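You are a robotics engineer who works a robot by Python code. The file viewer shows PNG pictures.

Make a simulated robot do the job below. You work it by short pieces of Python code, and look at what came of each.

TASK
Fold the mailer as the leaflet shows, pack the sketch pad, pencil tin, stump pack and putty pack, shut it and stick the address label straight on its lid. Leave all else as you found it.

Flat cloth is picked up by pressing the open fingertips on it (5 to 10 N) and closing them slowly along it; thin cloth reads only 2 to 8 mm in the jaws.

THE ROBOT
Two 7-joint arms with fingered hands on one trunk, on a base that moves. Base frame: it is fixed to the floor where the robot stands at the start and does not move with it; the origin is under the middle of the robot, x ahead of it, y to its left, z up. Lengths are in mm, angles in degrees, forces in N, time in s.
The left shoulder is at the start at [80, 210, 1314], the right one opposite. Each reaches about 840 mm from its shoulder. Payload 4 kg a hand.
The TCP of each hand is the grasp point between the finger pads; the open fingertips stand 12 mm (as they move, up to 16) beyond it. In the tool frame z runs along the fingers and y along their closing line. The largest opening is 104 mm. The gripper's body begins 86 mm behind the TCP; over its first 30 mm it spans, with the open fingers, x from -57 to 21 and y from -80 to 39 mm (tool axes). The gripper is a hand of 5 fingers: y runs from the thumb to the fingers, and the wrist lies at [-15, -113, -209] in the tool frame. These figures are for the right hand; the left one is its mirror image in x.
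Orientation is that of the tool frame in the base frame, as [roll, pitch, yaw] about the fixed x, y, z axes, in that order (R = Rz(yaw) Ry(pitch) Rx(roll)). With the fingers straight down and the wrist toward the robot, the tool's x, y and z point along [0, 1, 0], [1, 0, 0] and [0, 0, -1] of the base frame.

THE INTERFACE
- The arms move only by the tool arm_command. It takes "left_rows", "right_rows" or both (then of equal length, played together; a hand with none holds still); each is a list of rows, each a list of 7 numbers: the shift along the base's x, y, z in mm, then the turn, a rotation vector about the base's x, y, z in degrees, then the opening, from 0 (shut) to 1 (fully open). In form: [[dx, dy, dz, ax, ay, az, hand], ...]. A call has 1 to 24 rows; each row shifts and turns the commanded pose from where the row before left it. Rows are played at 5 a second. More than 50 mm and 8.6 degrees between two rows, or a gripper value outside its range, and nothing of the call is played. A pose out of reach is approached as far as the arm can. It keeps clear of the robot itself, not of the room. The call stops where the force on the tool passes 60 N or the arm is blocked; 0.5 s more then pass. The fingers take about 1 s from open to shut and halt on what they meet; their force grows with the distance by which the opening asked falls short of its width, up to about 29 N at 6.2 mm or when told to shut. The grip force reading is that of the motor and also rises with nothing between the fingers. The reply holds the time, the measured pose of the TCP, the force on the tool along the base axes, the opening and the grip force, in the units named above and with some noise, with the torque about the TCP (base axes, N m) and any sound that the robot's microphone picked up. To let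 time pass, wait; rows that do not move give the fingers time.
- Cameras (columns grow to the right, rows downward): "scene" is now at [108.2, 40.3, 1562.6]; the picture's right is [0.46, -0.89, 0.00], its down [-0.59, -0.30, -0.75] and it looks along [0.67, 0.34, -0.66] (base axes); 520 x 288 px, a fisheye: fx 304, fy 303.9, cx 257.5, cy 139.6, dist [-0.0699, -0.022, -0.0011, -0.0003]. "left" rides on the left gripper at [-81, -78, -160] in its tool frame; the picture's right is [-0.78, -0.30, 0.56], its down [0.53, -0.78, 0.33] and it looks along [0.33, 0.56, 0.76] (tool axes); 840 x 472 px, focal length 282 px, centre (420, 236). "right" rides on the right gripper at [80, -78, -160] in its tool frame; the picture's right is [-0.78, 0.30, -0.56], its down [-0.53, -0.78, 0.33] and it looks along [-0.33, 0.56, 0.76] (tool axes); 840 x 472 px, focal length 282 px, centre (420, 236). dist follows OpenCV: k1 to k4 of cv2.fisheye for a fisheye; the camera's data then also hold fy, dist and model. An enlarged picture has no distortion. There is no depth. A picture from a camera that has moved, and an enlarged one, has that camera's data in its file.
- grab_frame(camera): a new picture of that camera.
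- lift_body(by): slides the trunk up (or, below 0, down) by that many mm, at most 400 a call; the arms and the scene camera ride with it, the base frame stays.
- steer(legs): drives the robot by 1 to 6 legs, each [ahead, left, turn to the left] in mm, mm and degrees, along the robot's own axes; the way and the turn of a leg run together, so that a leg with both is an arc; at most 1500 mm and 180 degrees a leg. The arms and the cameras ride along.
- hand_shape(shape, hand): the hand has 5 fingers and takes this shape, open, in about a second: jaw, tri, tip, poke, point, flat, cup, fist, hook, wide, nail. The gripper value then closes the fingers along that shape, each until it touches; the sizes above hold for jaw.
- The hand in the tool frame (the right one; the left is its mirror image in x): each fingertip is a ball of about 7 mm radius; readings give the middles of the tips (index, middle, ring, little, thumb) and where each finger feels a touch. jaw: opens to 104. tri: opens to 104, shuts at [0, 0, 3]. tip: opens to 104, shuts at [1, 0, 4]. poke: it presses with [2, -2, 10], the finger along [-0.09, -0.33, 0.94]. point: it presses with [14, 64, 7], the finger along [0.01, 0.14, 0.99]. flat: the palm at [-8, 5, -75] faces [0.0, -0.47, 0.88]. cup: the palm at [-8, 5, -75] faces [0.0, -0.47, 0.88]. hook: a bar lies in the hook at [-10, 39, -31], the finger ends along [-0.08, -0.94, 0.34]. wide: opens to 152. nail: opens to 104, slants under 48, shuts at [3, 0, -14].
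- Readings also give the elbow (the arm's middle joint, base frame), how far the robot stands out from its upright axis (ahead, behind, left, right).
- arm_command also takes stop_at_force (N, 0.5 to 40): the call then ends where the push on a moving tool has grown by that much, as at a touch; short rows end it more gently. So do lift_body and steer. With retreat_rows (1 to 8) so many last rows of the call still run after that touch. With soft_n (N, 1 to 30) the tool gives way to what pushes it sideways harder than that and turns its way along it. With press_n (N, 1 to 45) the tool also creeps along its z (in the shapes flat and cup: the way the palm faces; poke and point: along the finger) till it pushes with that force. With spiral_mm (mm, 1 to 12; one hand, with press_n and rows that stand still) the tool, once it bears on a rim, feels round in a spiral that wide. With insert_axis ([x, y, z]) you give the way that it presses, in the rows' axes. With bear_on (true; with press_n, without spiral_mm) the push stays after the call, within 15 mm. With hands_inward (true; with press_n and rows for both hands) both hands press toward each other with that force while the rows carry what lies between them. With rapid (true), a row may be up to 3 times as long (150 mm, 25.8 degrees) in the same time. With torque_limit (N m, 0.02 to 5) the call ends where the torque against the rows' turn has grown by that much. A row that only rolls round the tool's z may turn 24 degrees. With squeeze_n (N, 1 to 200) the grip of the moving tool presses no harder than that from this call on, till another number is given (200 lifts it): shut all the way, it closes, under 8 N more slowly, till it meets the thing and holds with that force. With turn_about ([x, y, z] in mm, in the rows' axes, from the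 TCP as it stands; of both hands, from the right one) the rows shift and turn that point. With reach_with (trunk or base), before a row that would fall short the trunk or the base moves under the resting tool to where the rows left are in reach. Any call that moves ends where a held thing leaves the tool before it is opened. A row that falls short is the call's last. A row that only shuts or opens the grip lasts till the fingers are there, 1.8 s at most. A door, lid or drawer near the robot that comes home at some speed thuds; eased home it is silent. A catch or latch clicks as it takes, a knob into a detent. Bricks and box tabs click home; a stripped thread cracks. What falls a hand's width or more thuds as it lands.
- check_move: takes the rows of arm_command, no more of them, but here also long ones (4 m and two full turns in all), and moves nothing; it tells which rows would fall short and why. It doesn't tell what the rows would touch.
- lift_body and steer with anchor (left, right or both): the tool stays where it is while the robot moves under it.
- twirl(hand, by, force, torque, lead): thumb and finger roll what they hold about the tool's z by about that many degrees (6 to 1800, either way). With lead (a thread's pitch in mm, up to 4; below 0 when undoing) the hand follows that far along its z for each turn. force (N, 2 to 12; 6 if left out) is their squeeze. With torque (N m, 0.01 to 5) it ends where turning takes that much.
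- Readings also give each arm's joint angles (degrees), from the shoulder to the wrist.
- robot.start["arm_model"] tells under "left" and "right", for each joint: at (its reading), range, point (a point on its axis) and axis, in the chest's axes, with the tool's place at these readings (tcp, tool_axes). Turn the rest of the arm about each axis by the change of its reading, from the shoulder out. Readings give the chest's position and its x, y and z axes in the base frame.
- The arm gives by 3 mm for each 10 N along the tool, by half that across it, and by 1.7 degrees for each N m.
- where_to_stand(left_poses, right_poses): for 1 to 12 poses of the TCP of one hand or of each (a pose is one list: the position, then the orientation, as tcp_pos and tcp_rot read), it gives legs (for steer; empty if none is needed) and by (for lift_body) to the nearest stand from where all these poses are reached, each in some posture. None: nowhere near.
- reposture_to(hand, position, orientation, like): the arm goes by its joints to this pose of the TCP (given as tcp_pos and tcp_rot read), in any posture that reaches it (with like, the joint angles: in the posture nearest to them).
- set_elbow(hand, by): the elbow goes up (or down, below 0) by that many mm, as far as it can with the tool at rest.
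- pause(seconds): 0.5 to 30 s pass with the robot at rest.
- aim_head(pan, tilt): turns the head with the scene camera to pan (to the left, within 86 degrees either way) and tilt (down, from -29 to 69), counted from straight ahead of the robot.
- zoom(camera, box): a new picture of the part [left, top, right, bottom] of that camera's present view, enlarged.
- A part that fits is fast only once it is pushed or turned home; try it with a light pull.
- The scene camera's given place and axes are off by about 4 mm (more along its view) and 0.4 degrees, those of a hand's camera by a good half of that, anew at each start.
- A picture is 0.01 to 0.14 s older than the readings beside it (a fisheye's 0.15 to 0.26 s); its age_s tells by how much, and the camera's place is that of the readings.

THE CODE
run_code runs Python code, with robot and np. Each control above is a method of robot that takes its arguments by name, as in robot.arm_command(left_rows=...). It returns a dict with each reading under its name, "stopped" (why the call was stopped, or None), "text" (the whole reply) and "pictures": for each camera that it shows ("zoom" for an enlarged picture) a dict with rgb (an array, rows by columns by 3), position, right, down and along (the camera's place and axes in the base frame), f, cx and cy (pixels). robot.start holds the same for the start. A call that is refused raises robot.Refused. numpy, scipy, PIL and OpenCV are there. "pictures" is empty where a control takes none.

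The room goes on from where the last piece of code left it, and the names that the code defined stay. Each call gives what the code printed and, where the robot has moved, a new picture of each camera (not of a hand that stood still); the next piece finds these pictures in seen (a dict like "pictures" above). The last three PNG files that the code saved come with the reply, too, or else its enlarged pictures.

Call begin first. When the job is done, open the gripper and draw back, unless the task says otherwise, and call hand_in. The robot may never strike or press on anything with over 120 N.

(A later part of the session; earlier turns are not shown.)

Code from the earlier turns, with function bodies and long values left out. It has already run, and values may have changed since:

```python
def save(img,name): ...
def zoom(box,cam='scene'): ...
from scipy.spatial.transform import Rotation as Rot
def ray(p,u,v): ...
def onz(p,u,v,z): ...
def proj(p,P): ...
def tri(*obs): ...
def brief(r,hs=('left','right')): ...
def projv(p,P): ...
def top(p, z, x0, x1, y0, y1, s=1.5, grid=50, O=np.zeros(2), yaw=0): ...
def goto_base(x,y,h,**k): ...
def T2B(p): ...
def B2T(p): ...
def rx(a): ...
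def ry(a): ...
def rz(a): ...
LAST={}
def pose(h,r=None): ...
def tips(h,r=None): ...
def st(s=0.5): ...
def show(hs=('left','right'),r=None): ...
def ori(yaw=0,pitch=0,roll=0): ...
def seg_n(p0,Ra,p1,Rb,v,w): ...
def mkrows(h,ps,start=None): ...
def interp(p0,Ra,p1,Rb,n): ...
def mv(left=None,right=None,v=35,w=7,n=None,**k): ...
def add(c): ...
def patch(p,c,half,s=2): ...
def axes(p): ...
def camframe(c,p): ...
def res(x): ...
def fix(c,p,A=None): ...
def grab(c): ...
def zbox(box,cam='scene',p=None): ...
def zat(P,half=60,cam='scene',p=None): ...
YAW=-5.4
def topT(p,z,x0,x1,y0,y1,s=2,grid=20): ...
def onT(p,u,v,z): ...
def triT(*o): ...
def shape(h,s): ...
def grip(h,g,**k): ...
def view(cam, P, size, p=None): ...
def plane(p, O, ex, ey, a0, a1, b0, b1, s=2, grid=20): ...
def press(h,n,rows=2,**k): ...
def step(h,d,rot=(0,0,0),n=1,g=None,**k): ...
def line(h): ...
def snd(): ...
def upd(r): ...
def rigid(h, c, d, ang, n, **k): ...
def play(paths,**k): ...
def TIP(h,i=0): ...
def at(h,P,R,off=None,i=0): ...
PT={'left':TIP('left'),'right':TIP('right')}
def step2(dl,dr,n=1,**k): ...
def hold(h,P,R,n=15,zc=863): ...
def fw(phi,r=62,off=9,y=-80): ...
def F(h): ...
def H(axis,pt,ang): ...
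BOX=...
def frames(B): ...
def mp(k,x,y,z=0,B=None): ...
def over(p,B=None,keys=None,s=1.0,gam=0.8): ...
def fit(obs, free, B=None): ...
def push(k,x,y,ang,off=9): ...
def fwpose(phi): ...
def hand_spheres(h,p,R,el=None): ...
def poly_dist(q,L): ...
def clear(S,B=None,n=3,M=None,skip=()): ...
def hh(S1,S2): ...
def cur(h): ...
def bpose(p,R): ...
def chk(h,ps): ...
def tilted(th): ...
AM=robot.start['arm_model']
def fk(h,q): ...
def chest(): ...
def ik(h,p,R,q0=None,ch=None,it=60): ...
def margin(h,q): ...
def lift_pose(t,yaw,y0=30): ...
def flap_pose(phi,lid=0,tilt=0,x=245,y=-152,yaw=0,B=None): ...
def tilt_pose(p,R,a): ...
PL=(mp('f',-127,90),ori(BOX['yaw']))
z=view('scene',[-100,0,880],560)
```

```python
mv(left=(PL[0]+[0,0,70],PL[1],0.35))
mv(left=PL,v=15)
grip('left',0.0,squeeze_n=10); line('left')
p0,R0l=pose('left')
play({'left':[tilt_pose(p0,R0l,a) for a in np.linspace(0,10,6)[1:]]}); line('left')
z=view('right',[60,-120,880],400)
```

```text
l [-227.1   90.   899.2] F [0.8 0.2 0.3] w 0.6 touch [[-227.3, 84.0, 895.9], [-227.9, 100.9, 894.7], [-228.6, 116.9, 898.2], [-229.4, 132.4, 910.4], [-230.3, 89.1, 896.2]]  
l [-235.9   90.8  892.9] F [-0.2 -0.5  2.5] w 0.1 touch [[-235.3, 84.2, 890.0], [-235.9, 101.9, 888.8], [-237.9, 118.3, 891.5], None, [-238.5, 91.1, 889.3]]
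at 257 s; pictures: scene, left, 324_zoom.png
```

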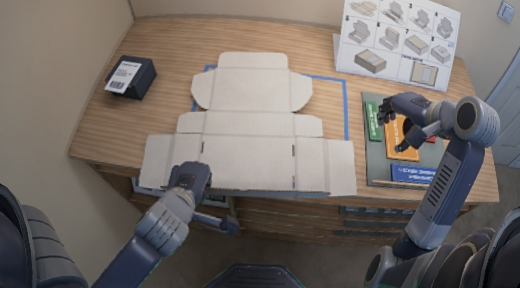

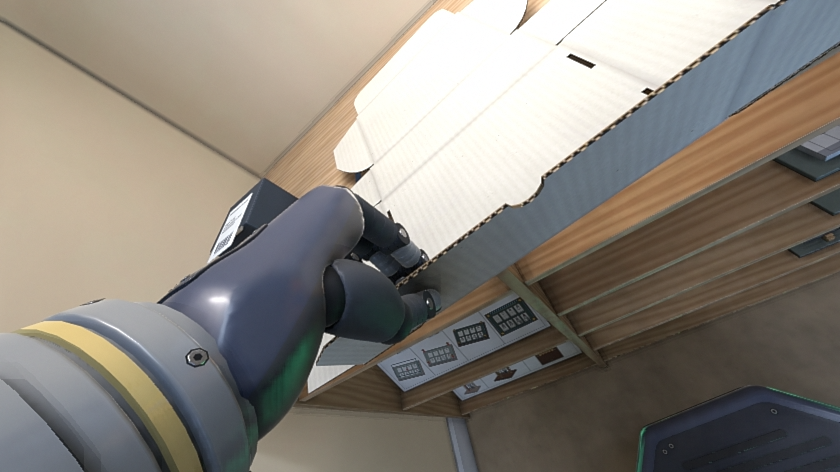

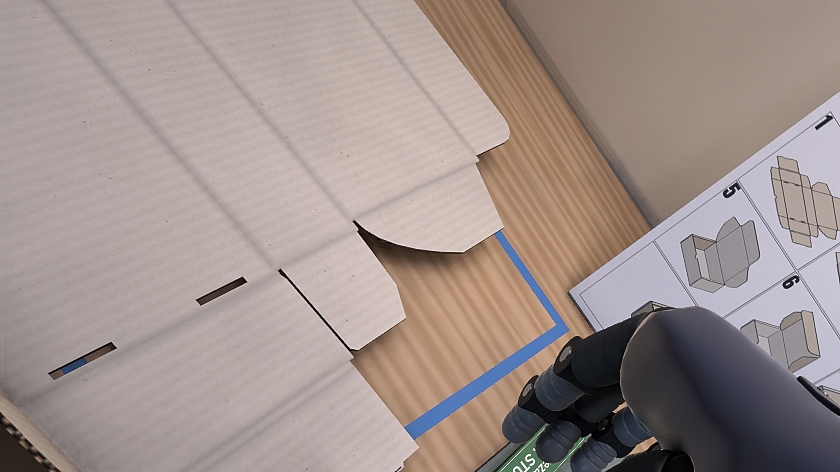

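```python
play({'left':[tilt_pose(p0,R0l,a) for a in np.linspace(10,21,6)[1:]]}); st(); line('left')
zr=view('right',[60,-120,930],350); zs=view('scene',[40,-60,930],400)
```

```text
l [-243.9   90.4  885.1] F [-1.   0.9  3.6] w 0.1 touch [[-241.0, 84.2, 882.0], [-243.5, 101.4, 880.5], [-246.0, 117.6, 883.7], None, [-245.8, 91.6, 881.8]]
at 259 s; pictures: scene, left, 329_zoom.png, 331_zoom.png
```

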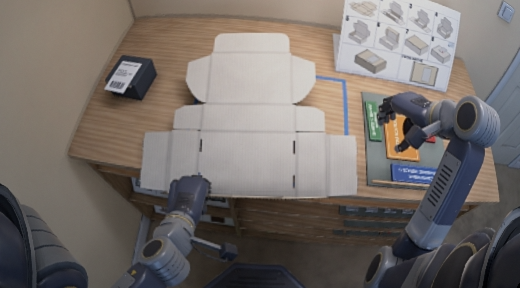

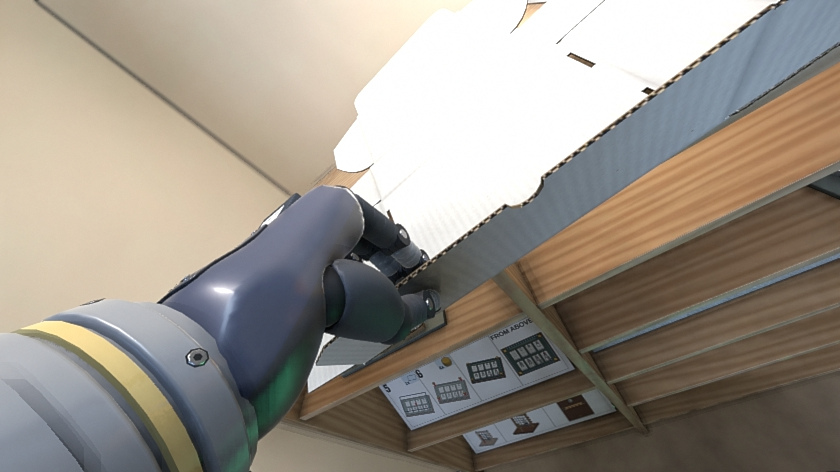

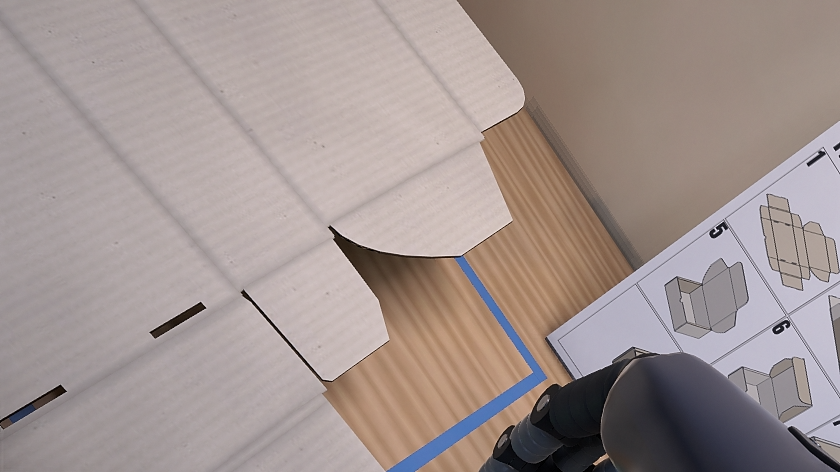

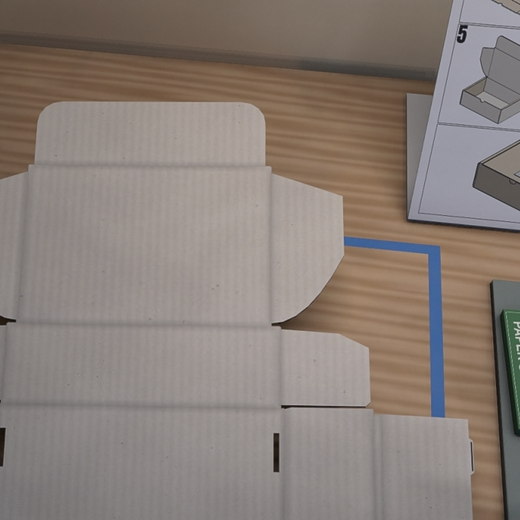

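```python
a,e1=triT((zr,512,220),(zs,343,196)); b,e2=triT((zr,460,256),(zs,344,255)); c,e3=triT((zr,329,226),(zs,272,324)); d,e4=triT((zr,483,139),(zs,272,167)); e,e5=triT((zr,242,291),(zs,282,406))
print(a,e1,b,e2,c,e3,d,e4,e,e5)
for tl in (17,19,21):
    M=H([0,-1,0],[-194,0,849],tl)@frames(BOX)['dr']; print(tl,[(M@np.array([x,y,0,1.]))[:3] for x,y in [(276,-173),(219,-173),(153,-110),(303,-110),(80,-118)]])
```

```text
[ 136.7 -136.9  945.6] [0.1, 0.1] [  82.9 -142.4  929.5] [0.1, 0.1] [ 14.3 -86.4 910.8] [0.2, 0.2] [159.6 -71.5 949.4] [0.3, 0.3] [ -55.5 -101.8  892.4] [0.2, 0.2]
17 [array([ 115.8, -167. ,  945.8]), array([  61.3, -167.7,  929.2]), array([  -2.5, -105.5,  909.6]), array([ 140.9, -103.7,  953.5]), array([ -72.2, -114.3,  888.3])]
19 [array([ 112.3, -167. ,  956.6]), array([  58.4, -167.7,  938. ]), array([  -4.7, -105.5,  916.3]), array([ 137.1, -103.7,  965.1]), array([ -73.6, -114.3,  892.6])]
21 [array([ 108.3, -167. ,  967.2]), array([  55.1, -167.7,  946.8]), array([  -7.2, -105.5,  922.9]), array([ 132.8, -103.7,  976.6]), array([ -75.2, -114.3,  896.7])]
at 259 s; pictures: none, as the robot has not moved
```

```python
def kabsch(flat,P):
    A=np.array([[*f,0][:3] for f in flat],float);P=np.array(P); a0=A.mean(0);b0=P.mean(0)
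    Rr,rs=Rot.align_vectors(P-b0,A-a0); M=np.eye(4); M[:3,:3]=Rr.as_matrix(); M[:3,3]=b0-M[:3,:3]@a0
    print('rms',round(rs,1),'ypr',Rr.as_euler('ZYX',degrees=True)); return M
Mf=kabsch([(276,-173),(219,-173),(153,-110),(303,-110),(80,-118)],[a,b,c,d,e])
Rl=np.array([[1,0,0],[0,0,1],[0,-1,0.]])
def inM(M,x,y,z=0): return (M@np.array([x,y,z,1.]))[:3]
Rg=Mf[:3,:3]@Rl
pre=(inM(Mf,250,-205,-1),Rg); 
print(pre[0],clear(hand_spheres('right',*pre),n=3))
mid=(np.array([-20,-230,1060.]),ori(0,0,90))
for P in (mid,pre): print(ik('right',*P,q0=[10,20,10,70,70,-75,20]))
chk('right',[mid,(pre[0]+[0,0,50],Rg),pre])
```

```text
rms 2.2 ypr [  5.8 -14.9  -2.6]
[ 116.  -171.4  938.9] [(-9, 'cam', 'leaflet'), (32, 'mcp', 'goods'), (45, 'mcp', 'table')]
(array([ 19.4,  17.9,  17.8,  74.2,  84.4, -84.7,   1.3]), 0.020849968117152413, array([-387.3, -280.3, 1018.3]))
(array([ 12.9,  48. ,   8.1,  34.5,  43.3, -82.7,  62.3]), 37.031828222851004, array([-252.4, -294.7, 1094.6]))
right right hand would fall short: row 3 (row 3: joint 4 at its end (1 is at the shoulder); short by 39.0 mm and 0.0 degrees; the last pose is in reach with the trunk moved by -50.0 mm; with reach_with the robot looks for a place from which the rows are in reach)
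right fingertips at the last pose, as now bent (base frame): [[984.0, 706.0, 909.0], [968.0, 705.0, 904.0], [953.0, 701.0, 900.0], [939.0, 689.0, 895.0], [961.0, 708.0, 973.0]]
at 259 s; pictures: scene
```

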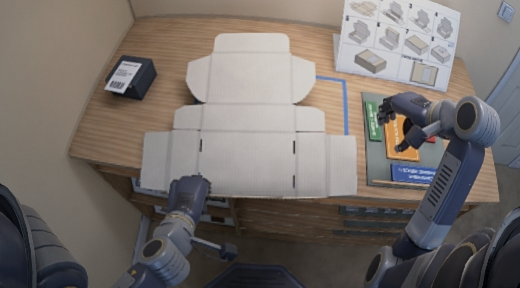

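```python
Rg=Mf[:3,:3]@rz(-22)@Rl
G=inM(Mf,243,-150,-1.5); pre=(G-Rg[:,2]*50,Rg)
print(pre[0],G,clear(hand_spheres('right',*pre),n=3),clear(hand_spheres('right',G,Rg),n=3))
chk('right',[mid,(pre[0]+[0,-15,50],Rg),pre,(G,Rg)])
mv(right=(np.array([-60,-250,1070.]),ori(10,0,45),0.4))
mv(right=mid)
mv(right=(pre[0]+[0,-15,70],Rg))
mv(right=pre,v=20); st(); show(); print(tips('right'))
z=view('right',G,200)
```

```text
[  90.6 -165.3  931.4] [ 104.5 -117.4  934.2] [(30, 'mcp', 'table'), (40, 'mcp', 'goods'), (63, 'mcp', 'ebr')] [(32, 'mcp', 'table'), (35, 'mcp', 'dr'), (56, 'mcp', 'ebr')]
right every row is in reach
right fingertips at the last pose, as now bent (base frame): [[979.0, 758.0, 905.0], [964.0, 764.0, 900.0], [948.0, 766.0, 896.0], [931.0, 761.0, 889.0], [956.0, 762.0, 968.0]]
t=267.3 stop=None {'left_touch': [[-5.8, 0.9, 4.6], [11.1, -1.5, 3.8], [26.4, -2.2, -0.2], None, [0.7, -2.8, 2.7]]}
  left p [-243.6   90.2  885. ] ypr [  1.2 -20.7  -0.2] F [-0.7  0.1  2.8] w 0.1 gf 10.0 el [-687.6  238.2 1096.2]
  right p [  90.8 -167.1  932. ] ypr [ -3.2  75.  103.6] F [0.8 0.1 0.4] w 41.6 gf 0.2 el [-301.5 -281.6 1052.5]
[[ 104.9 -164.6  907.5]
 [  89.  -160.9  902.8]
 [  73.6 -159.4  896.5]
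 [  55.5 -166.3  890.2]
 [  84.5 -164.1  959.6]]
at 267 s; pictures: scene, right, 342_zoom.png
```

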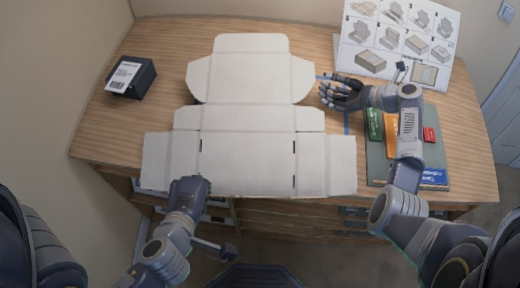

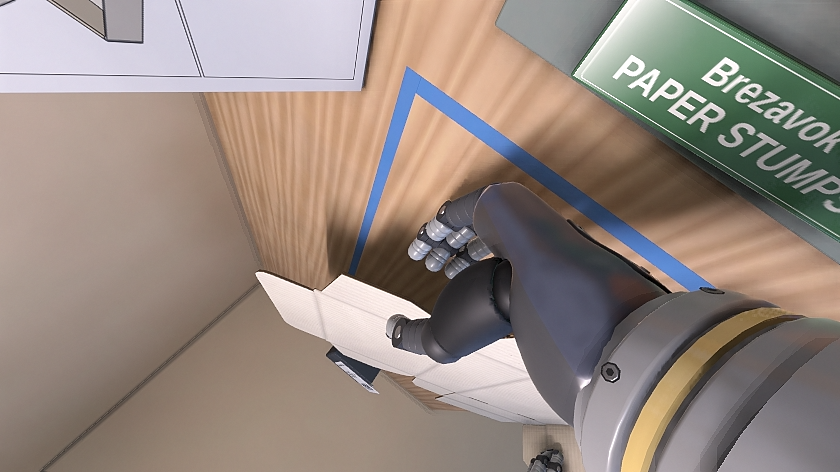

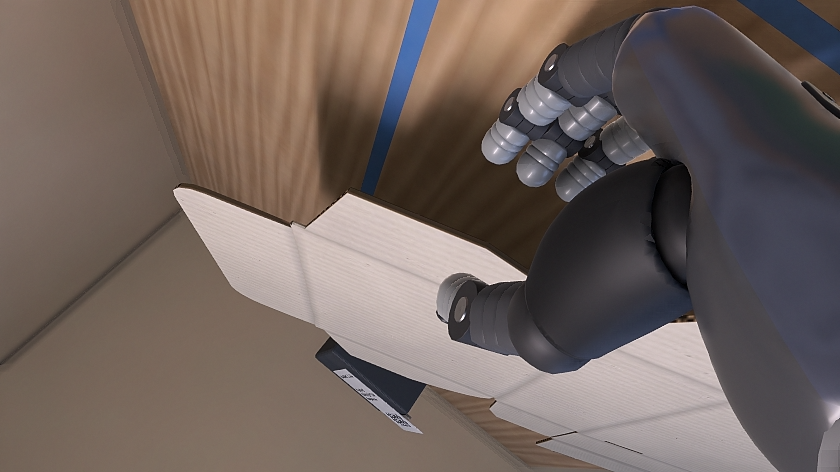

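```python
mv(right=(G,Rg),v=12); line('right')
grip('right',0.0,squeeze_n=12); st(); line('right'); line('left')
pg,Rgm=pose('right')
GR=np.eye(4); GR[:3,:3]=Rgm; GR[:3,3]=pg; GREL=np.linalg.inv(Mf)@GR; print(GREL[:3,3])
```

```text
r [ 104.9 -116.9  934.2] F [-0.9 -0.2 -1.1] w 41.6 touch None  
r [ 104.6 -117.   933.9] F [-0.2  0.5  0. ] w 0.0 touch [[112.2, -113.0, 934.8], [95.8, -111.0, 931.6], [79.5, -108.4, 927.6], [60.4, -117.4, 924.9], [103.9, -114.0, 936.1]]  
l [-243.1   90.   883.9] F [-1.1 -0.3  2. ] w 0.1 touch [[-240.8, 82.3, 880.4], [-242.6, 101.3, 879.4], [-246.2, 116.3, 883.2], None, [-245.3, 90.1, 879.7]]  
[ 243.  -149.6   -1.7]
at 271 s; pictures: scene, right
```

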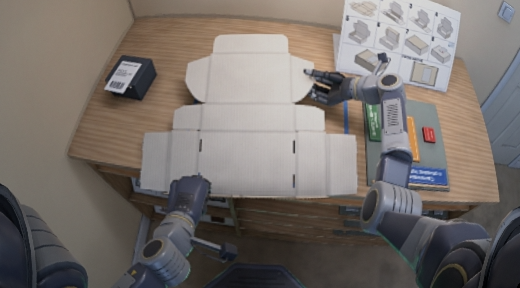

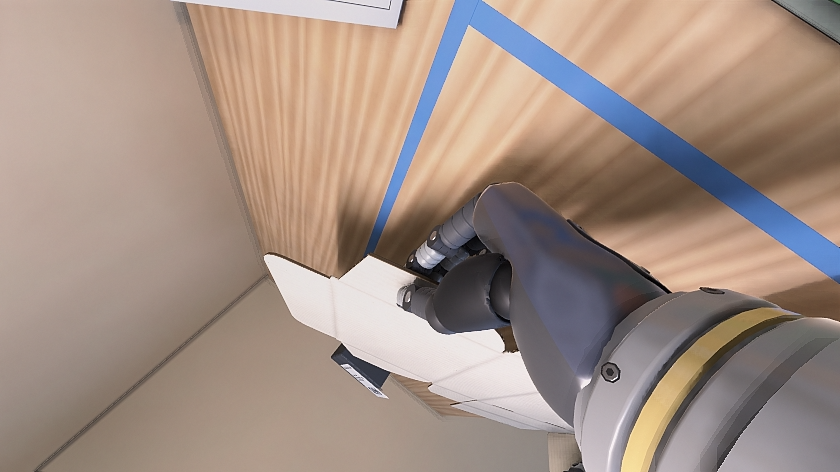

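```python
grip('left',0.4); p,R=pose('left'); mv(left=(p-R[:,2]*60,R),v=20)
BOX.update(x=-147,y=0,yaw=0)
def gp(b=0,lid=0,tilt=0,dr=0,ry_=0,B=None):
    bb=dict(B or BOX); bb.update(b=b,lid=lid,dr=dr); M=frames(bb)['dr']
    if tilt: M=H([0,-1,0],[-194,0,849],tilt)@M
    M=M@GREL@H([0,1,0],[0,0,0],ry_); return M[:3,3],M[:3,:3]
print(gp(tilt=15)[0],gp(b=26)[0])
mv(right=gp(tilt=15),v=8,w=2); line('right')
mv(left=([-200,120,1000],ori(-40,0,0),1.0))
st(); z=view('scene',[-80,-30,880],520)
M=frames(BOX); 
def overM(p,M,s=1.0,keys=None):
    global frames
    f0=frames; frames=lambda B:M
    try: return over(p,s=s,keys=keys)
    finally: frames=f0
save(overM(z,{k:H([0,-1,0],[-194,0,849],15)@v for k,v in M.items()},s=1.5),'t.png')
```

```text
[  86.1 -149.6  924.3] [  80.3 -149.6  920.9]
r [  85.3 -149.   925.4] F [-0.7  0.4  0.2] w 0.0 touch [[92.3, -147.4, 926.8], [77.9, -142.5, 923.4], [61.0, -138.6, 919.7], [41.6, -144.7, 916.0], [85.3, -146.6, 927.8]]
at 279 s; pictures: scene, right, left, t.png
```

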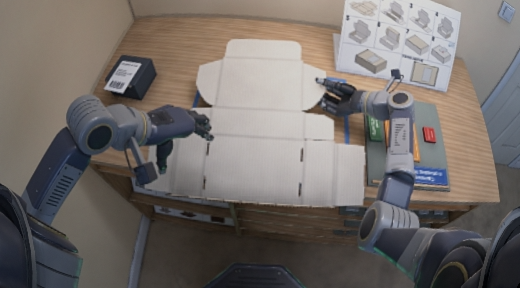

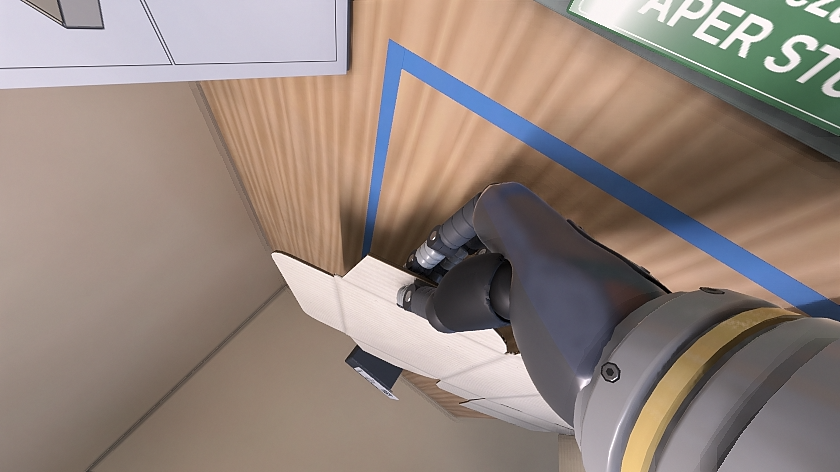

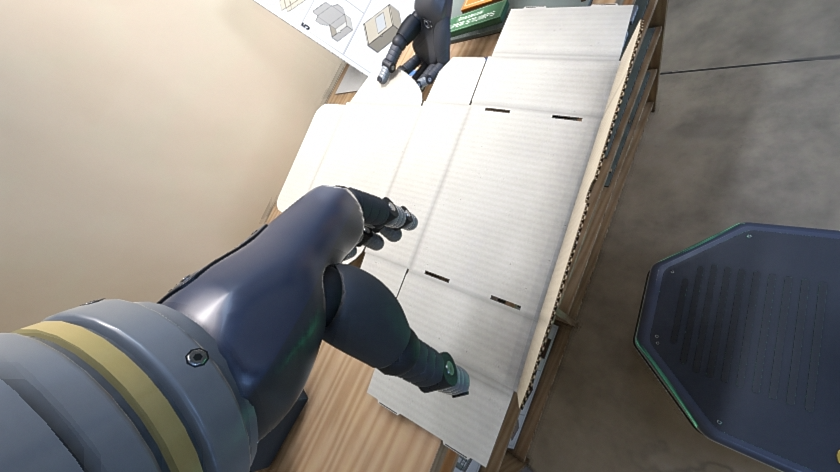

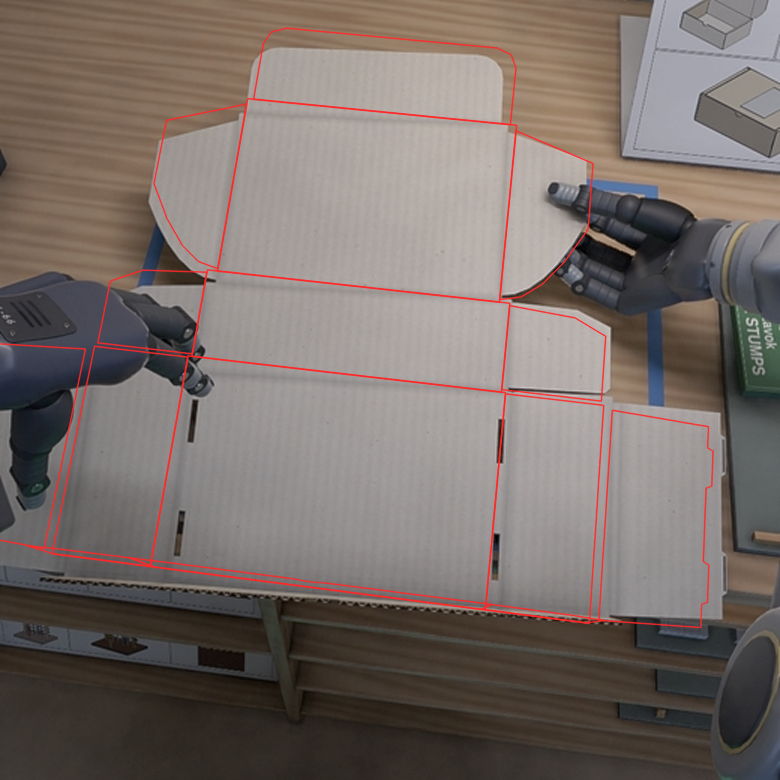

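```python
RH=ori(-80,0,0)
mv(left=([-140,30,930],RH)); mv(left=([-140,30,893],RH),v=15)
mv(left=([-140,30,866],RH),right=gp(b=26),v=4,w=2); line('left'); line('right')
press('left',16,bear_on=True); st(); line('left'); line('right')
z=view('scene',[-80,-30,880],520); BOX['b']=26
save(over(z,s=1.5),'t.png')
```

```text
OFF left [-40.4  64.6  51.4] 27.6 ['left hand out of reach, approached as far as the arm can: row 2 (row 2: joint 1 at its end (1 is at the shoulder); short by 3.0 mm and 1.0 degrees)', "left joints allow a turn about the tool's z of: [0.0, -260.0]"]
Traceback (most recent call last):
  File "code47", line 3, in <module>
    mv(left=([-140,30,930],RH)); mv(left=([-140,30,893],RH),v=15)
    ~~^^^^^^^^^^^^^^^^^^^^^^^^^
  File "code11", line 56, in mv
    return play({h:interp(*a,N) for h,a in T.items()},**k)
  File "code26", line 16, in play
    if not k.get('press_n') and np.linalg.norm(e)>15: raise RuntimeError('fell short')
                                                      ^^^^^^^^^^^^^^^^^^^^^^^^^^^^^^^^
RuntimeError: fell short
at 283 s; pictures: scene, left
```

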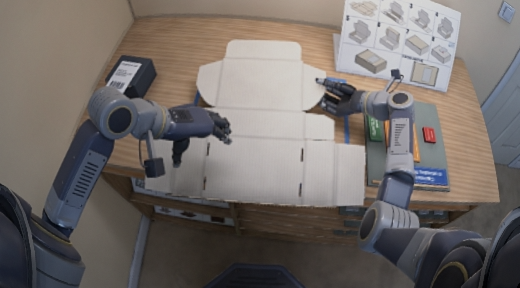

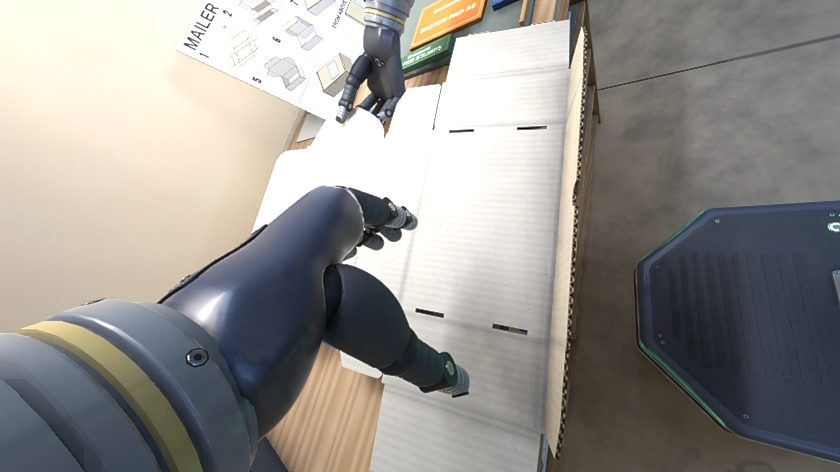

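```python
print(LAST['left_joint angles']); show(['left'])
def repost(h,p,R,like):
    q,e,el=ik(h,np.array(p,float),R,q0=like); b=bpose(np.array(p,float),R)
    print('repost',q,round(e),el)
    return upd(robot.reposture_to(hand=h,position=b[:3],orientation=b[3:],like=[float(x) for x in q]))
p,R=pose('left'); mv(left=(p+[0,0,50],R))
repost('left',[-170,90,1030],ori(-60),[-25,8,21,90,33,-86,-70]); print(LAST['left_joint angles']); show()
```

```text
[-106.3, -37.5, 90.1, 115.8, 55.7, -75.9, -23.7]
t=282.4 stop=None {'right_touch': [[5.6, 0.9, 5.0], [-9.6, 0.0, 3.4], [-27.8, -1.4, 0.0], [-42.9, -3.0, -11.4], [0.6, -2.0, 3.7]]}
  left p [-180.4   94.6  981.4] ypr [-52.4  -0.5  -0.3] F [-0.4 -0.3 -1. ] w 95.8 gf 0.0 el [-476.   335.7 1072.7]
OFF left [ -1.3  -0.2 -50.7] 0.1 ['left hand out of reach, approached as far as the arm can: row 1 (row 1: joint 1 at its end (1 is at the shoulder); short by 23.0 mm and 0.0 degrees)', "left joints allow a turn about the tool's z of: [0.0, -260.0]"]
Traceback (most recent call last):
  File "code48", line 7, in <module>
    p,R=pose('left'); mv(left=(p+[0,0,50],R))
                      ~~^^^^^^^^^^^^^^^^^^^^^
  File "code11", line 56, in mv
    return play({h:interp(*a,N) for h,a in T.items()},**k)
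  File "code26", line 16, in play
    if not k.get('press_n') and np.linalg.norm(e)>15: raise RuntimeError('fell short')
                                                      ^^^^^^^^^^^^^^^^^^^^^^^^^^^^^^^^
RuntimeError: fell short
at 286 s; pictures: scene
```

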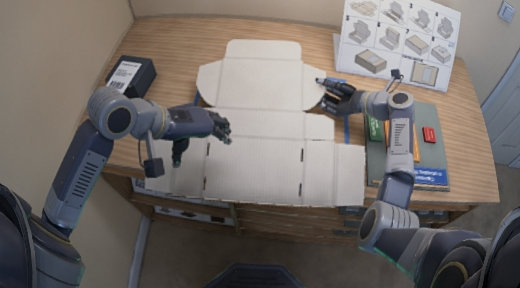

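```python
upd(robot.set_elbow(hand='left',by=-60)); print(LAST['left_joint angles'],B2T(LAST['left_elbow']))
p,R=pose('left')
chk('left',[([-230,150,1030],ori(-40))])
```

```text
[-106.0, -36.5, 90.6, 116.1, 55.2, -76.8, -24.2] [-482.2  329.5 1067. ]
left every row is in reach
left fingertips at the last pose, as now bent (base frame): [[692.0, 1009.0, 1027.0], [705.0, 1020.0, 1026.0], [717.0, 1032.0, 1030.0], [723.0, 1046.0, 1047.0], [614.0, 1097.0, 1029.0]]
at 289 s; pictures: scene
```

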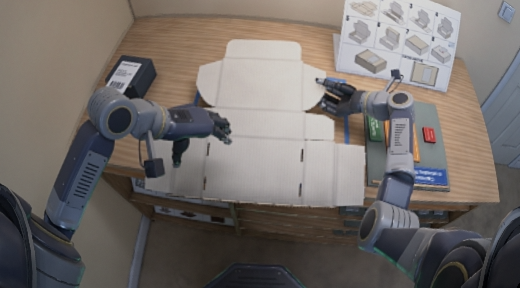

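```python
mv(left=([-230,150,1030],ori(-40)))
repost('left',[-200,130,1030],ori(-50),[-25,0,21,100,33,-86,-60]); print(LAST['left_joint angles']); show()
```

```text
repost [  32.6   13.3  -21.3  122.3   41.4 -111.   -42.2] 0 [-457.2  187.9 1014.3]
[31.2, 13.6, -20.0, 122.4, 41.3, -111.4, -42.0]
t=296.4 stop=None {'right_touch': [[6.3, 0.7, 4.6], [-9.7, -0.4, 2.8], [-26.6, -0.7, 0.4], None, [-0.1, -1.9, 2.5]]}
  left p [-199.5  129.3 1030.6] ypr [-50.1   0.1  -0.2] F [-0.6 -0.4  0.2] w 95.8 gf 0.0 el [-456.6  185.2 1016.7]
  right p [  85.3 -149.   925.5] ypr [ -0.9  74.8 111.1] F [ 0.6  0.4 -0.3] w 0.0 gf 12.0 el [-325.9 -270.9 1040.5]
at 297 s; pictures: scene, left
```

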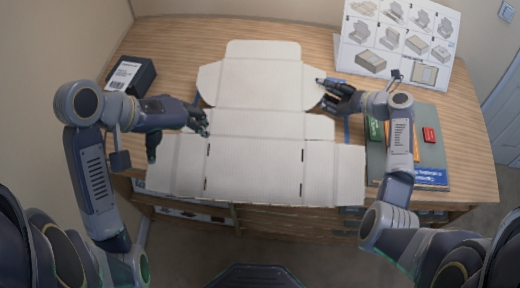

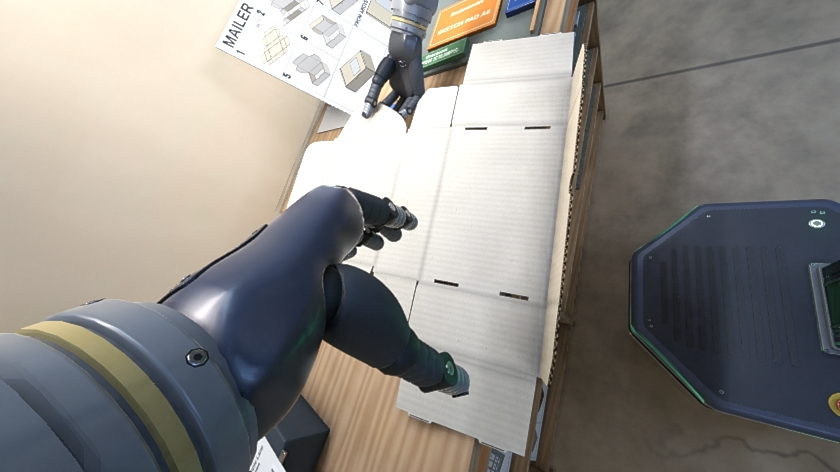

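```python
RH=ori(-75,0,0)
mv(left=([-150,50,950],ori(-65)))
mv(left=([-140,30,893],RH),v=15)
mv(left=([-140,30,866],RH),right=gp(b=26),v=4,w=2); line('left'); line('right')
press('left',16,bear_on=True); st(); line('left'); line('right')
z=view('scene',[-80,-30,880],520); BOX['b']=26
save(over(z,s=1.5),'t.png')
```

```text
l [-139.6   29.8  867.6] F [ 2.  -0.3  7.3] w 96.0 touch [None, [-107.3, -27.5, 858.0], None, None, None]  
r [  80.8 -149.5  921.7] F [-1.1 -0.3 -0.7] w 0.0 touch [[87.6, -147.3, 924.1], [73.1, -142.5, 916.2], [59.3, -138.8, 910.7], [41.0, -144.8, 903.8], [80.4, -146.5, 923.7]]  
l [-136.8   29.6  861.3] F [ 2.2 -0.5 14.4] w 95.5 touch [None, [-112.8, -28.3, 852.3], None, None, [-153.0, 87.3, 851.5]]  
r [  80.  -149.1  921.3] F [-2.5  2.3  0.3] w 0.0 touch [[87.1, -146.7, 924.9], [72.2, -142.0, 916.0], [58.4, -139.6, 909.2], [40.6, -144.2, 901.6], [78.9, -146.7, 924.9]]
at 308 s; pictures: scene, right, left, t.png
```

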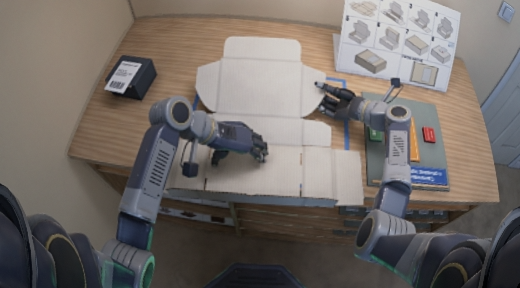

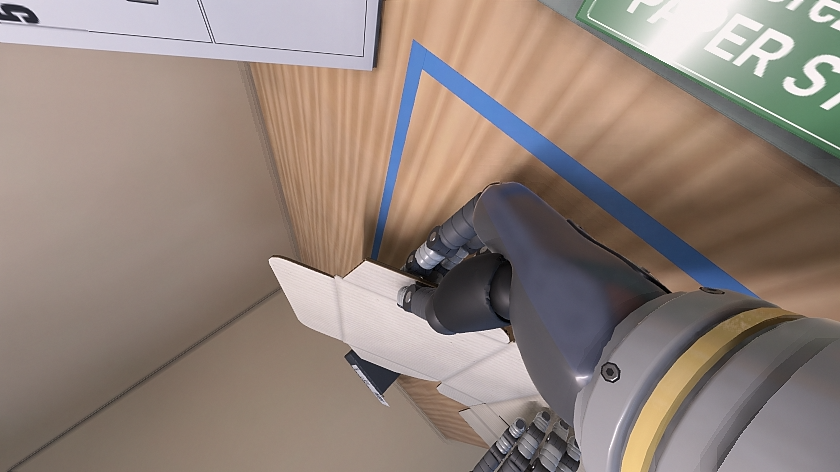

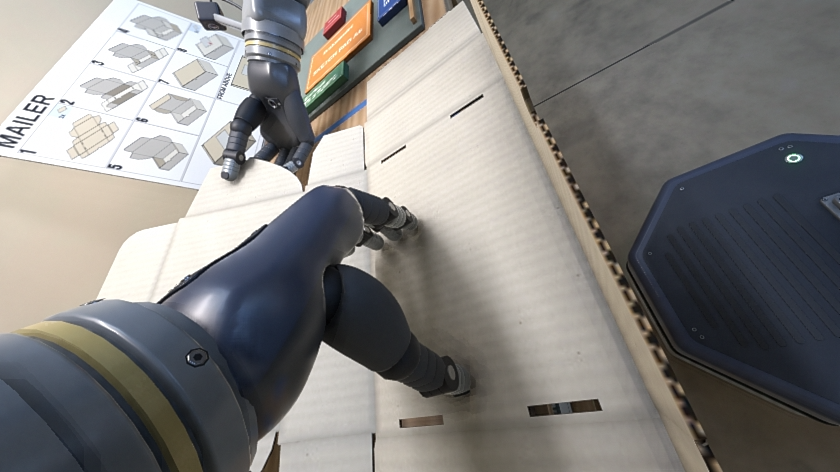

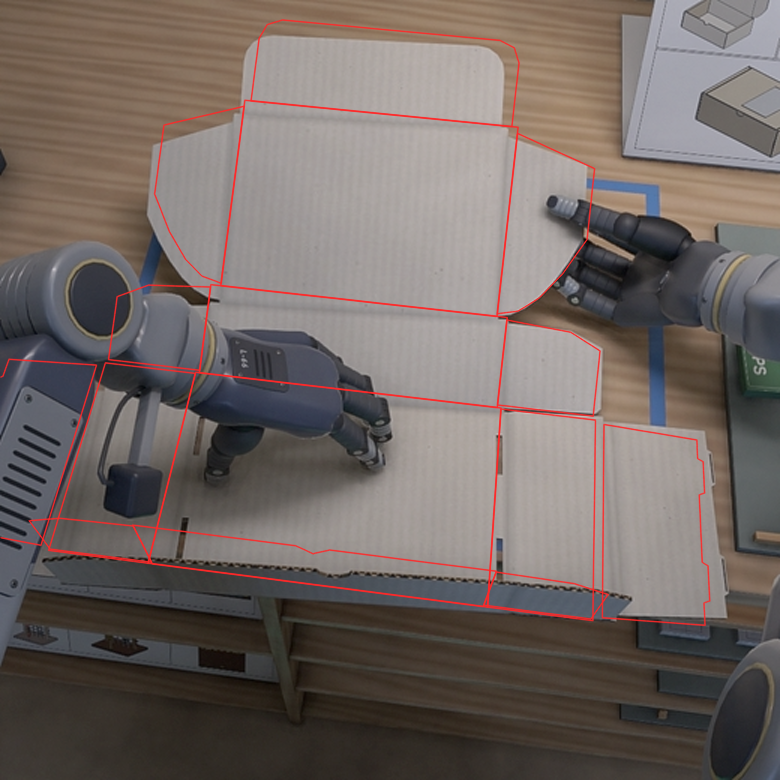

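```python
k=1/1.5
fit([(z,183*k,538*k,'floor',-42,114),(z,499*k,455*k,'floor',41,-114),(z,499*k,558*k,'floor',-42,-114),(z,705*k,430*k,'ir',72,-271),(z,724*k,617*k,'ir',-73,-271),(z,631*k,599*k,'efr',-136,-192),(z,43*k,560*k,'efl',-136,192),(z,220*k,301*k,'lid',152,110),(z,497*k,316*k,'lid',152,-110),(z,587*k,166*k,'dr',276,-173),(z,152*k,145*k,'dl',276,173)],['x','y','yaw','f','b'])
def M4(p,R):
    M=np.eye(4); M[:3,:3]=R; M[:3,3]=p; return M
GREL=np.linalg.inv(frames(BOX)['dr'])@M4(*pose('right')); print(GREL[:3,3])
for b in (50,80,100,130):
    for r_ in (0,22,-22): print(b,r_,clear(hand_spheres('right',*gp(b=b,ry_=r_)),B={**BOX,'b':b},n=2),clear(cur('left'),B={**BOX,'b':b},n=1))
```

```text
{'x': -156.1, 'y': -11.0, 'yaw': 3.6, 'f': 85.3, 'b': 25.2} res [-0.1 -0.3 -0.2 -0.4  0.1  0.3 -1.   0.7  1.2 -0.8  0.9  0.1 -0.7 -0.3 -0.8 -0.1  0.8  0.9 -0.6  0.6  0.2 -1. ]
[ 242.8 -152.8    1.1]
50 0 [(26, 'palm', 'ebr'), (39, 'wrist', 'goods')] [(56, 'mcp', 'b')]
50 22 [(-10, 'wrist', 'goods'), (-7, 'palm', 'ebr')] [(56, 'mcp', 'b')]
50 -22 [(49, 'mcp', 'dr'), (63, 'palm', 'goods')] [(56, 'mcp', 'b')]
80 0 [(-4, 'wrist', 'goods'), (26, 'palm', 'ebr')] [(16, 'mcp', 'lid')]
80 22 [(-46, 'wrist', 'goods'), (-36, 'wrist', 'ir')] [(16, 'mcp', 'lid')]
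80 -22 [(49, 'mcp', 'dr'), (64, 'palm', 'ebr')] [(16, 'mcp', 'lid')]
100 0 [(-35, 'wrist', 'goods'), (-14, 'wrist', 'table')] [(-17, 'wrist', 'dl')]
100 22 [(-54, 'wrist', 'table'), (-33, 'wrist', 'goods')] [(-17, 'wrist', 'dl')]
100 -22 [(35, 'wrist', 'goods'), (49, 'mcp', 'dr')] [(-17, 'wrist', 'dl')]
130 0 [(-54, 'wrist', 'table'), (-38, 'j7', 'goods')] [(-15, 'cam', 'tuck')]
130 22 [(-54, 'wrist', 'table'), (-30, 'cuff', 'ir')] [(-15, 'cam', 'tuck')]
130 -22 [(-6, 'wrist', 'table'), (5, 'j7', 'goods')] [(-15, 'cam', 'tuck')]
at 308 s; pictures: none, as the robot has not moved
```

```python
def ryb(b): return -30*np.clip((b-25)/50,0,1)
grip('right',0.0,squeeze_n=8)
prev=25.2
for b in (40,58,76):
    play({'right':[gp(b=a,ry_=ryb(a)) for a in np.linspace(prev,b,7)[1:]]+[gp(b=b,ry_=ryb(b))]*2}); prev=b
    print(b,end=' '); line('right')
    if np.linalg.norm(F('right'))>12: break
line('left'); BOX['b']=b; print(clear(cur('right')),clear(cur('left')),LAST['right_joint angles'])
z=view('scene',[-100,-30,950],520); save(over(z,s=1.5),'t.png')
```

```text
40 r [  56.5 -149.1  955.6] F [-0.3  1.5 -2.9] w 0.0 touch [[63.3, -145.1, 960.4], [49.7, -142.8, 948.9], [36.6, -141.0, 937.7], [23.9, -150.8, 926.8], [56.1, -146.3, 957.7]]  
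58 r [  20.1 -154.3  989.7] F [-0.7  2.1 -4.3] w 0.0 touch [[25.2, -149.7, 995.0], [15.2, -149.5, 979.8], [6.4, -152.7, 966.6], None, [18.7, -151.2, 992.1]]  
76 r [ -29.2 -158.9 1010.7] F [ 1.8 -1.5  1.2] w 0.0 touch [[-27.2, -153.5, 1016.4], [-31.5, -156.1, 999.2], [-35.6, -161.4, 983.8], None, [-31.2, -155.5, 1012.7]]  
l [-138.4   29.   863.3] F [-0.3  0.4 15.7] w 91.7 touch [None, [-113.6, -29.1, 853.2], None, None, [-157.4, 88.9, 854.0]]  
[(51, 'mcp', 'dr'), (80, 'mcp', 'ebr'), (90, 'palm', 'goods')] [(24, 'mcp', 'lid'), (27, 'mcp', 'b'), (44, 'palm', 'dl')] [10.6, 12.8, 14.6, 79.3, 74.0, -77.1, 11.7]
at 318 s; pictures: scene, right, t.png
```

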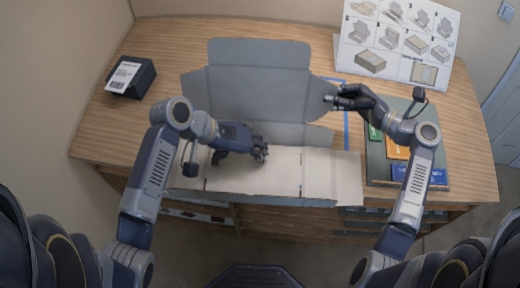

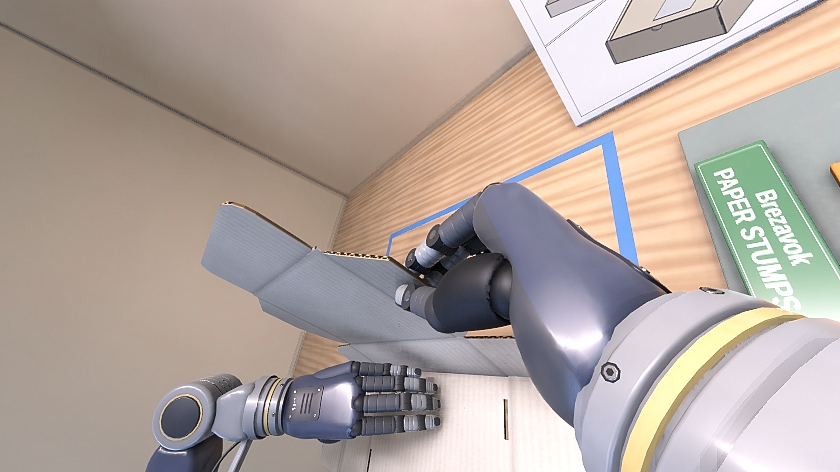

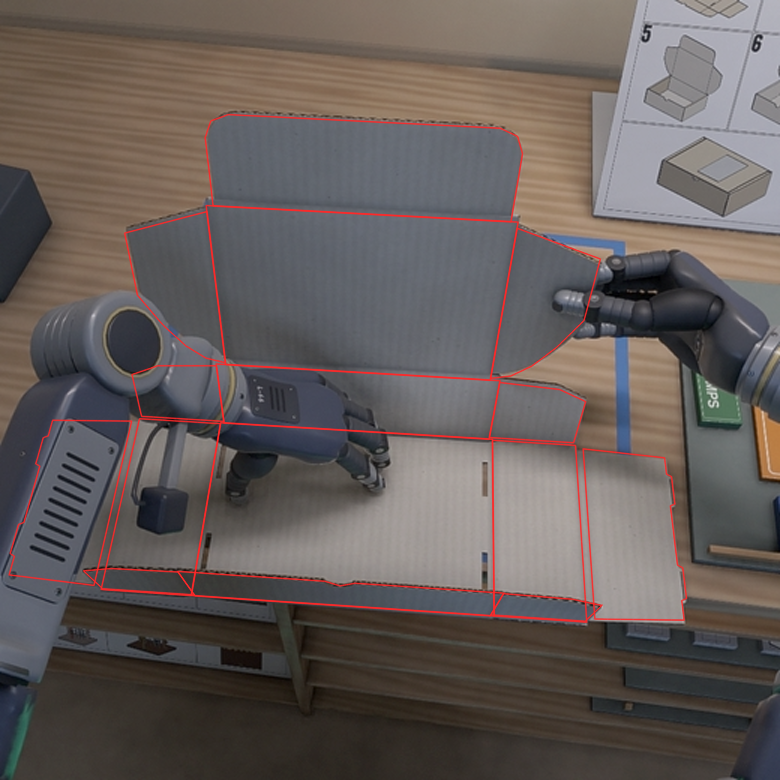

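```python
HL=mp('floor',25,232); RH=ori(-35+BOX['yaw'])
for b in (110,135): 
    print(clear(hand_spheres('left',HL+[0,0,12],RH),B={**BOX,'b':b},n=3),[clear(hand_spheres('right',*gp(b=b,ry_=r_)),B={**BOX,'b':b},n=2) for r_ in (-30,-45)])
print(ik('left',HL+[0,0,12],RH))
chk('right',[gp(b=100,ry_=-35),gp(b=120,ry_=-42),gp(b=136,ry_=-45)])
step('left',[0,0,25]); p,R=pose('left')
mv(left=([-150,120,930],ori(-60),0.75)); mv(left=(HL+[0,0,60],RH))
hold('left',HL,RH,n=25); st(); line('left'); line('right')
z=view('scene',[-100,-30,950],560); save(over(z,s=1.5),'t.png')
```

```text
[(36, 'mcp', 'ebl'), (38, 'mcp', 'dl'), (78, 'mcp', 'il')] [[(48, 'wrist', 'goods'), (49, 'mcp', 'dr')], [(43, 'mcp', 'dr'), (93, 'palm', 'goods')]]
[(39, 'cam', 'dl'), (43, 'mcp', 'ebl'), (78, 'mcp', 'il')] [[(15, 'wrist', 'table'), (24, 'j7', 'goods')], [(43, 'mcp', 'dr'), (50, 'palm', 'goods')]]
(array([ 37.4,   4.8, -14.2,  93.6,  33. , -79.1, -60. ]), 0.09555712707110361, array([-495.1,  157.1, 1008.9]))
right every row is in reach
right fingertips at the last pose, as now bent (base frame): [[673.0, 745.0, 969.0], [684.0, 737.0, 958.0], [694.0, 728.0, 948.0], [701.0, 711.0, 943.0], [668.0, 743.0, 956.0]]
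l [-143.9  222.9  864.2] F [-0.9 -1.2 20.9] w 77.1 touch [[-106.4, 188.7, 853.8], [-100.6, 205.8, 852.8], None, None, [-190.9, 247.3, 853.4]]  
l [-143.2  221.   865.1] F [ 0.3 -0.4 26.4] w 77.1 touch [None, [-102.4, 203.3, 853.5], None, None, [-190.9, 245.4, 853.4]]  
r [ -30.5 -156.9 1010.1] F [-0.9  2.5 -1.6] w 0.0 touch [[-25.8, -150.6, 1015.7], None, None, None, [-33.7, -153.6, 1009.1]]
at 327 s; pictures: scene, left, t.png
```

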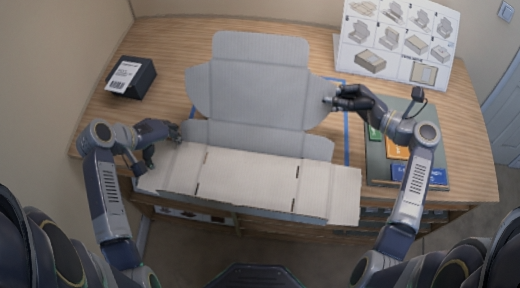

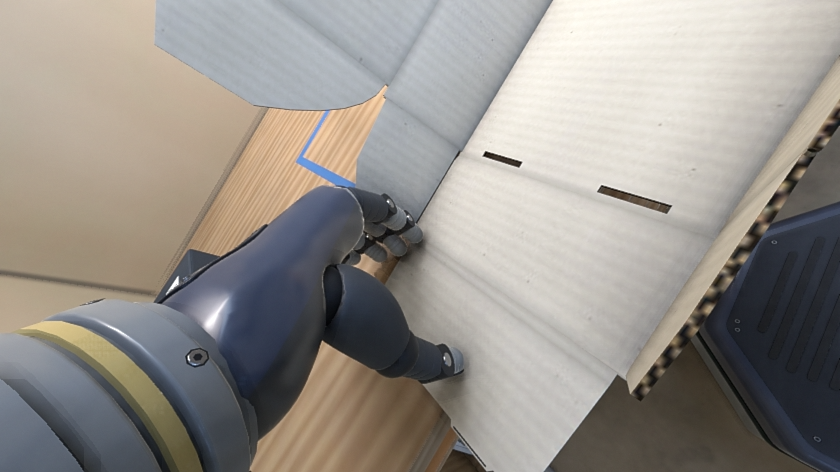

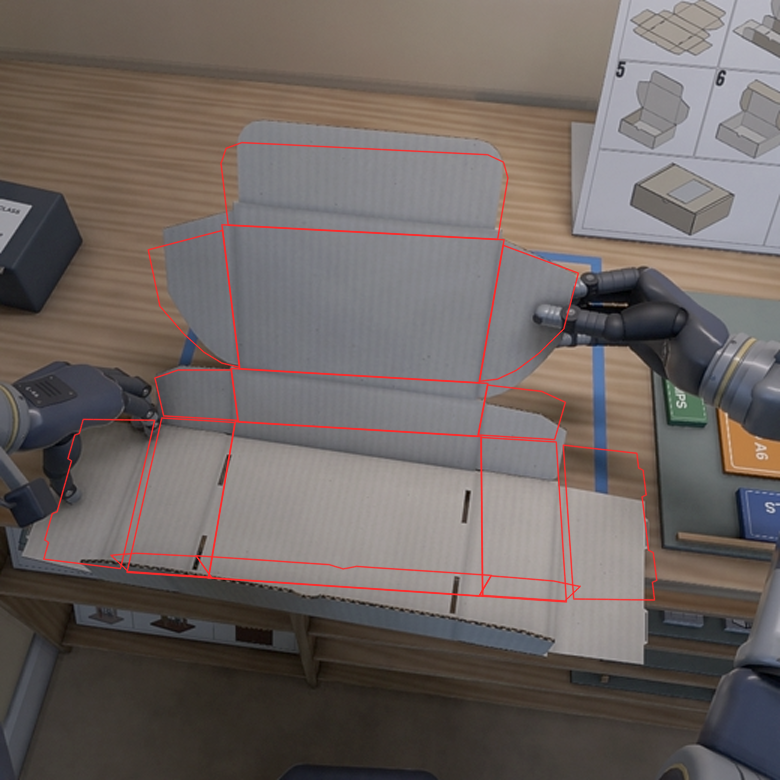

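```python
zl=grab('left')
def frames(B):
    M={}; W=H([0,0,1],[0,0,0],B['yaw'])@H([0,1,0],[0,0,0],B.get('pit',0))@H([1,0,0],[0,0,0],B.get('rol',0)); W[:3,3]=[B['x'],B['y'],B['z']]; M['floor']=W
    M['f']=W@H([0,1,0],[-80,0,0],B['f']); M['b']=W@H([0,-1,0],[80,0,0],B['b'])
    M['lid']=M['b']@H([0,-1,0],[151,0,0],B['lid']); M['tuck']=M['lid']@H([0,-1,0],[303,0,0],B['tuck'])
    for s,n in ((1,'l'),(-1,'r')):
        M['ef'+n]=M['f']@H([s,0,0],[0,s*118,0],B['ef'+n]); M['eb'+n]=M['b']@H([s,0,0],[0,s*118,0],B['eb'+n])
        M['s'+n]=W@H([s,0,0],[0,s*121,0],B['s'+n]); M['p'+n]=M['s'+n]@H([s,0,0],[0,s*194,0],B['p'+n]); M['i'+n]=M['p'+n]@H([s,0,0],[0,s*200.5,0],B['i'+n])
        M['d'+n]=M['lid']@H([s,0,0],[0,s*109,0],B['d'+n])
    return M
BOX.update(pit=0,rol=0)
fit([(z,201*k,552*k,'floor',-42,114),(z,225*k,470*k,'floor',41,114),(z,466*k,507*k,'floor',41,-114),(z,455*k,594*k,'floor',-42,-114),(z,644*k,498*k,'ir',72,-271),(z,643*k,663*k,'ir',-73,-271),(z,554*k,641*k,'efr',-136,-192),(z,243*k,368*k,'lid',152,110),(z,484*k,397*k,'lid',152,-110),(z,575*k,273*k,'dr',276,-173),(z,165*k,227*k,'dl',276,173),(zl,502,159,'floor',41,114),(zl,635,199,'floor',-42,114),(zl,387,86,'lid',152,110),(zl,156,45,'dl',276,173)],['x','y','z','yaw','pit','rol','f','b','lid'])
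save(over(z,s=1.5),'t.png')
```

```text
{'x': -187.5, 'y': -0.5, 'z': 857.2, 'yaw': -2.5, 'pit': -3.7, 'rol': -2.7, 'f': 90.9, 'b': 49.9, 'lid': 9.1} res [ 0.5  2.4 -0.3  1.  -0.3 -0.5 -0.3  1.2 -0.2  1.  -1.5  0.1 -0.1 -0.  -2.6 -1.8 -5.3 -1.2 -0.8 -0.5 -1.9  1.4  1.7 -2.4 -1.9 -1.8  0.2 -0.8  1.7
 -1.3]
at 327 s; pictures: t.png
```

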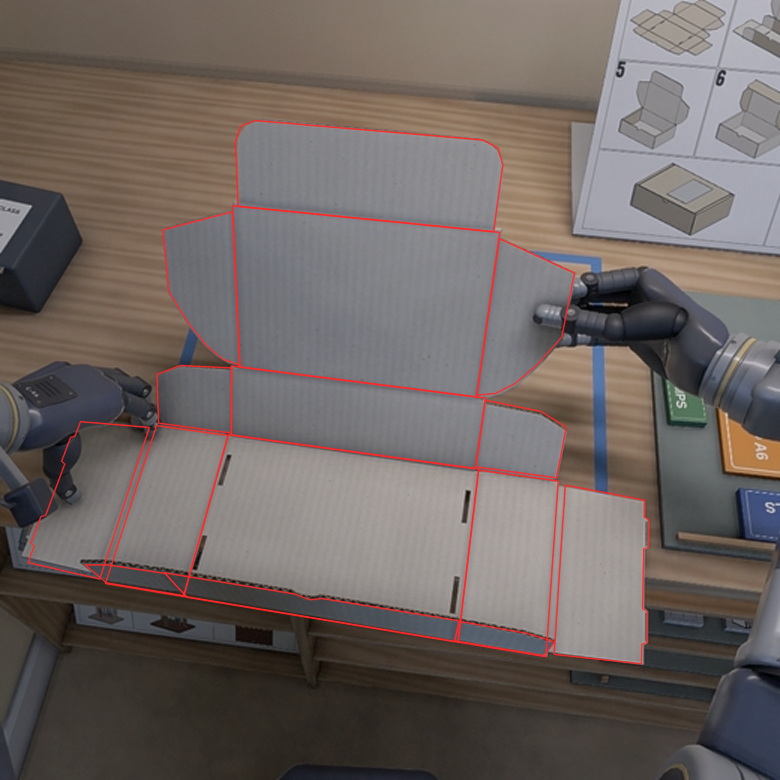

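```python
rel=np.linalg.inv(frames(BOX)['dr'])@M4(*pose('right')); nom=GREL@H([0,1,0],[0,0,0],-30)
print(rel[:3,3],Rot.from_matrix(rel[:3,:3]@nom[:3,:3].T).as_rotvec(degrees=True))
step('left',[0,0,40],n=2)
GREL[:3,3]=[rel[0,3],rel[1,3],0]
BOX.update(x=-125,y=8,z=851,yaw=0,pit=0,rol=0,lid=0,b=45)
mv(right=gp(b=45,ry_=-30),v=10,w=3); st(); line('right')
z=view('scene',[-100,-30,950],560); save(over(z,s=1.5),'t.png')
```

```text
[ 244.3 -156.1    0.6] [  7.1 -13.5  -0.2]
r [  72.3 -147.8  967.7] F [ 0.9 -0.  -0.5] w 0.0 touch [[76.4, -143.0, 971.2], [64.1, -147.1, 959.5], [53.3, -151.7, 948.4], None, [68.8, -144.0, 968.5]]
at 332 s; pictures: scene, right, left, t.png
```

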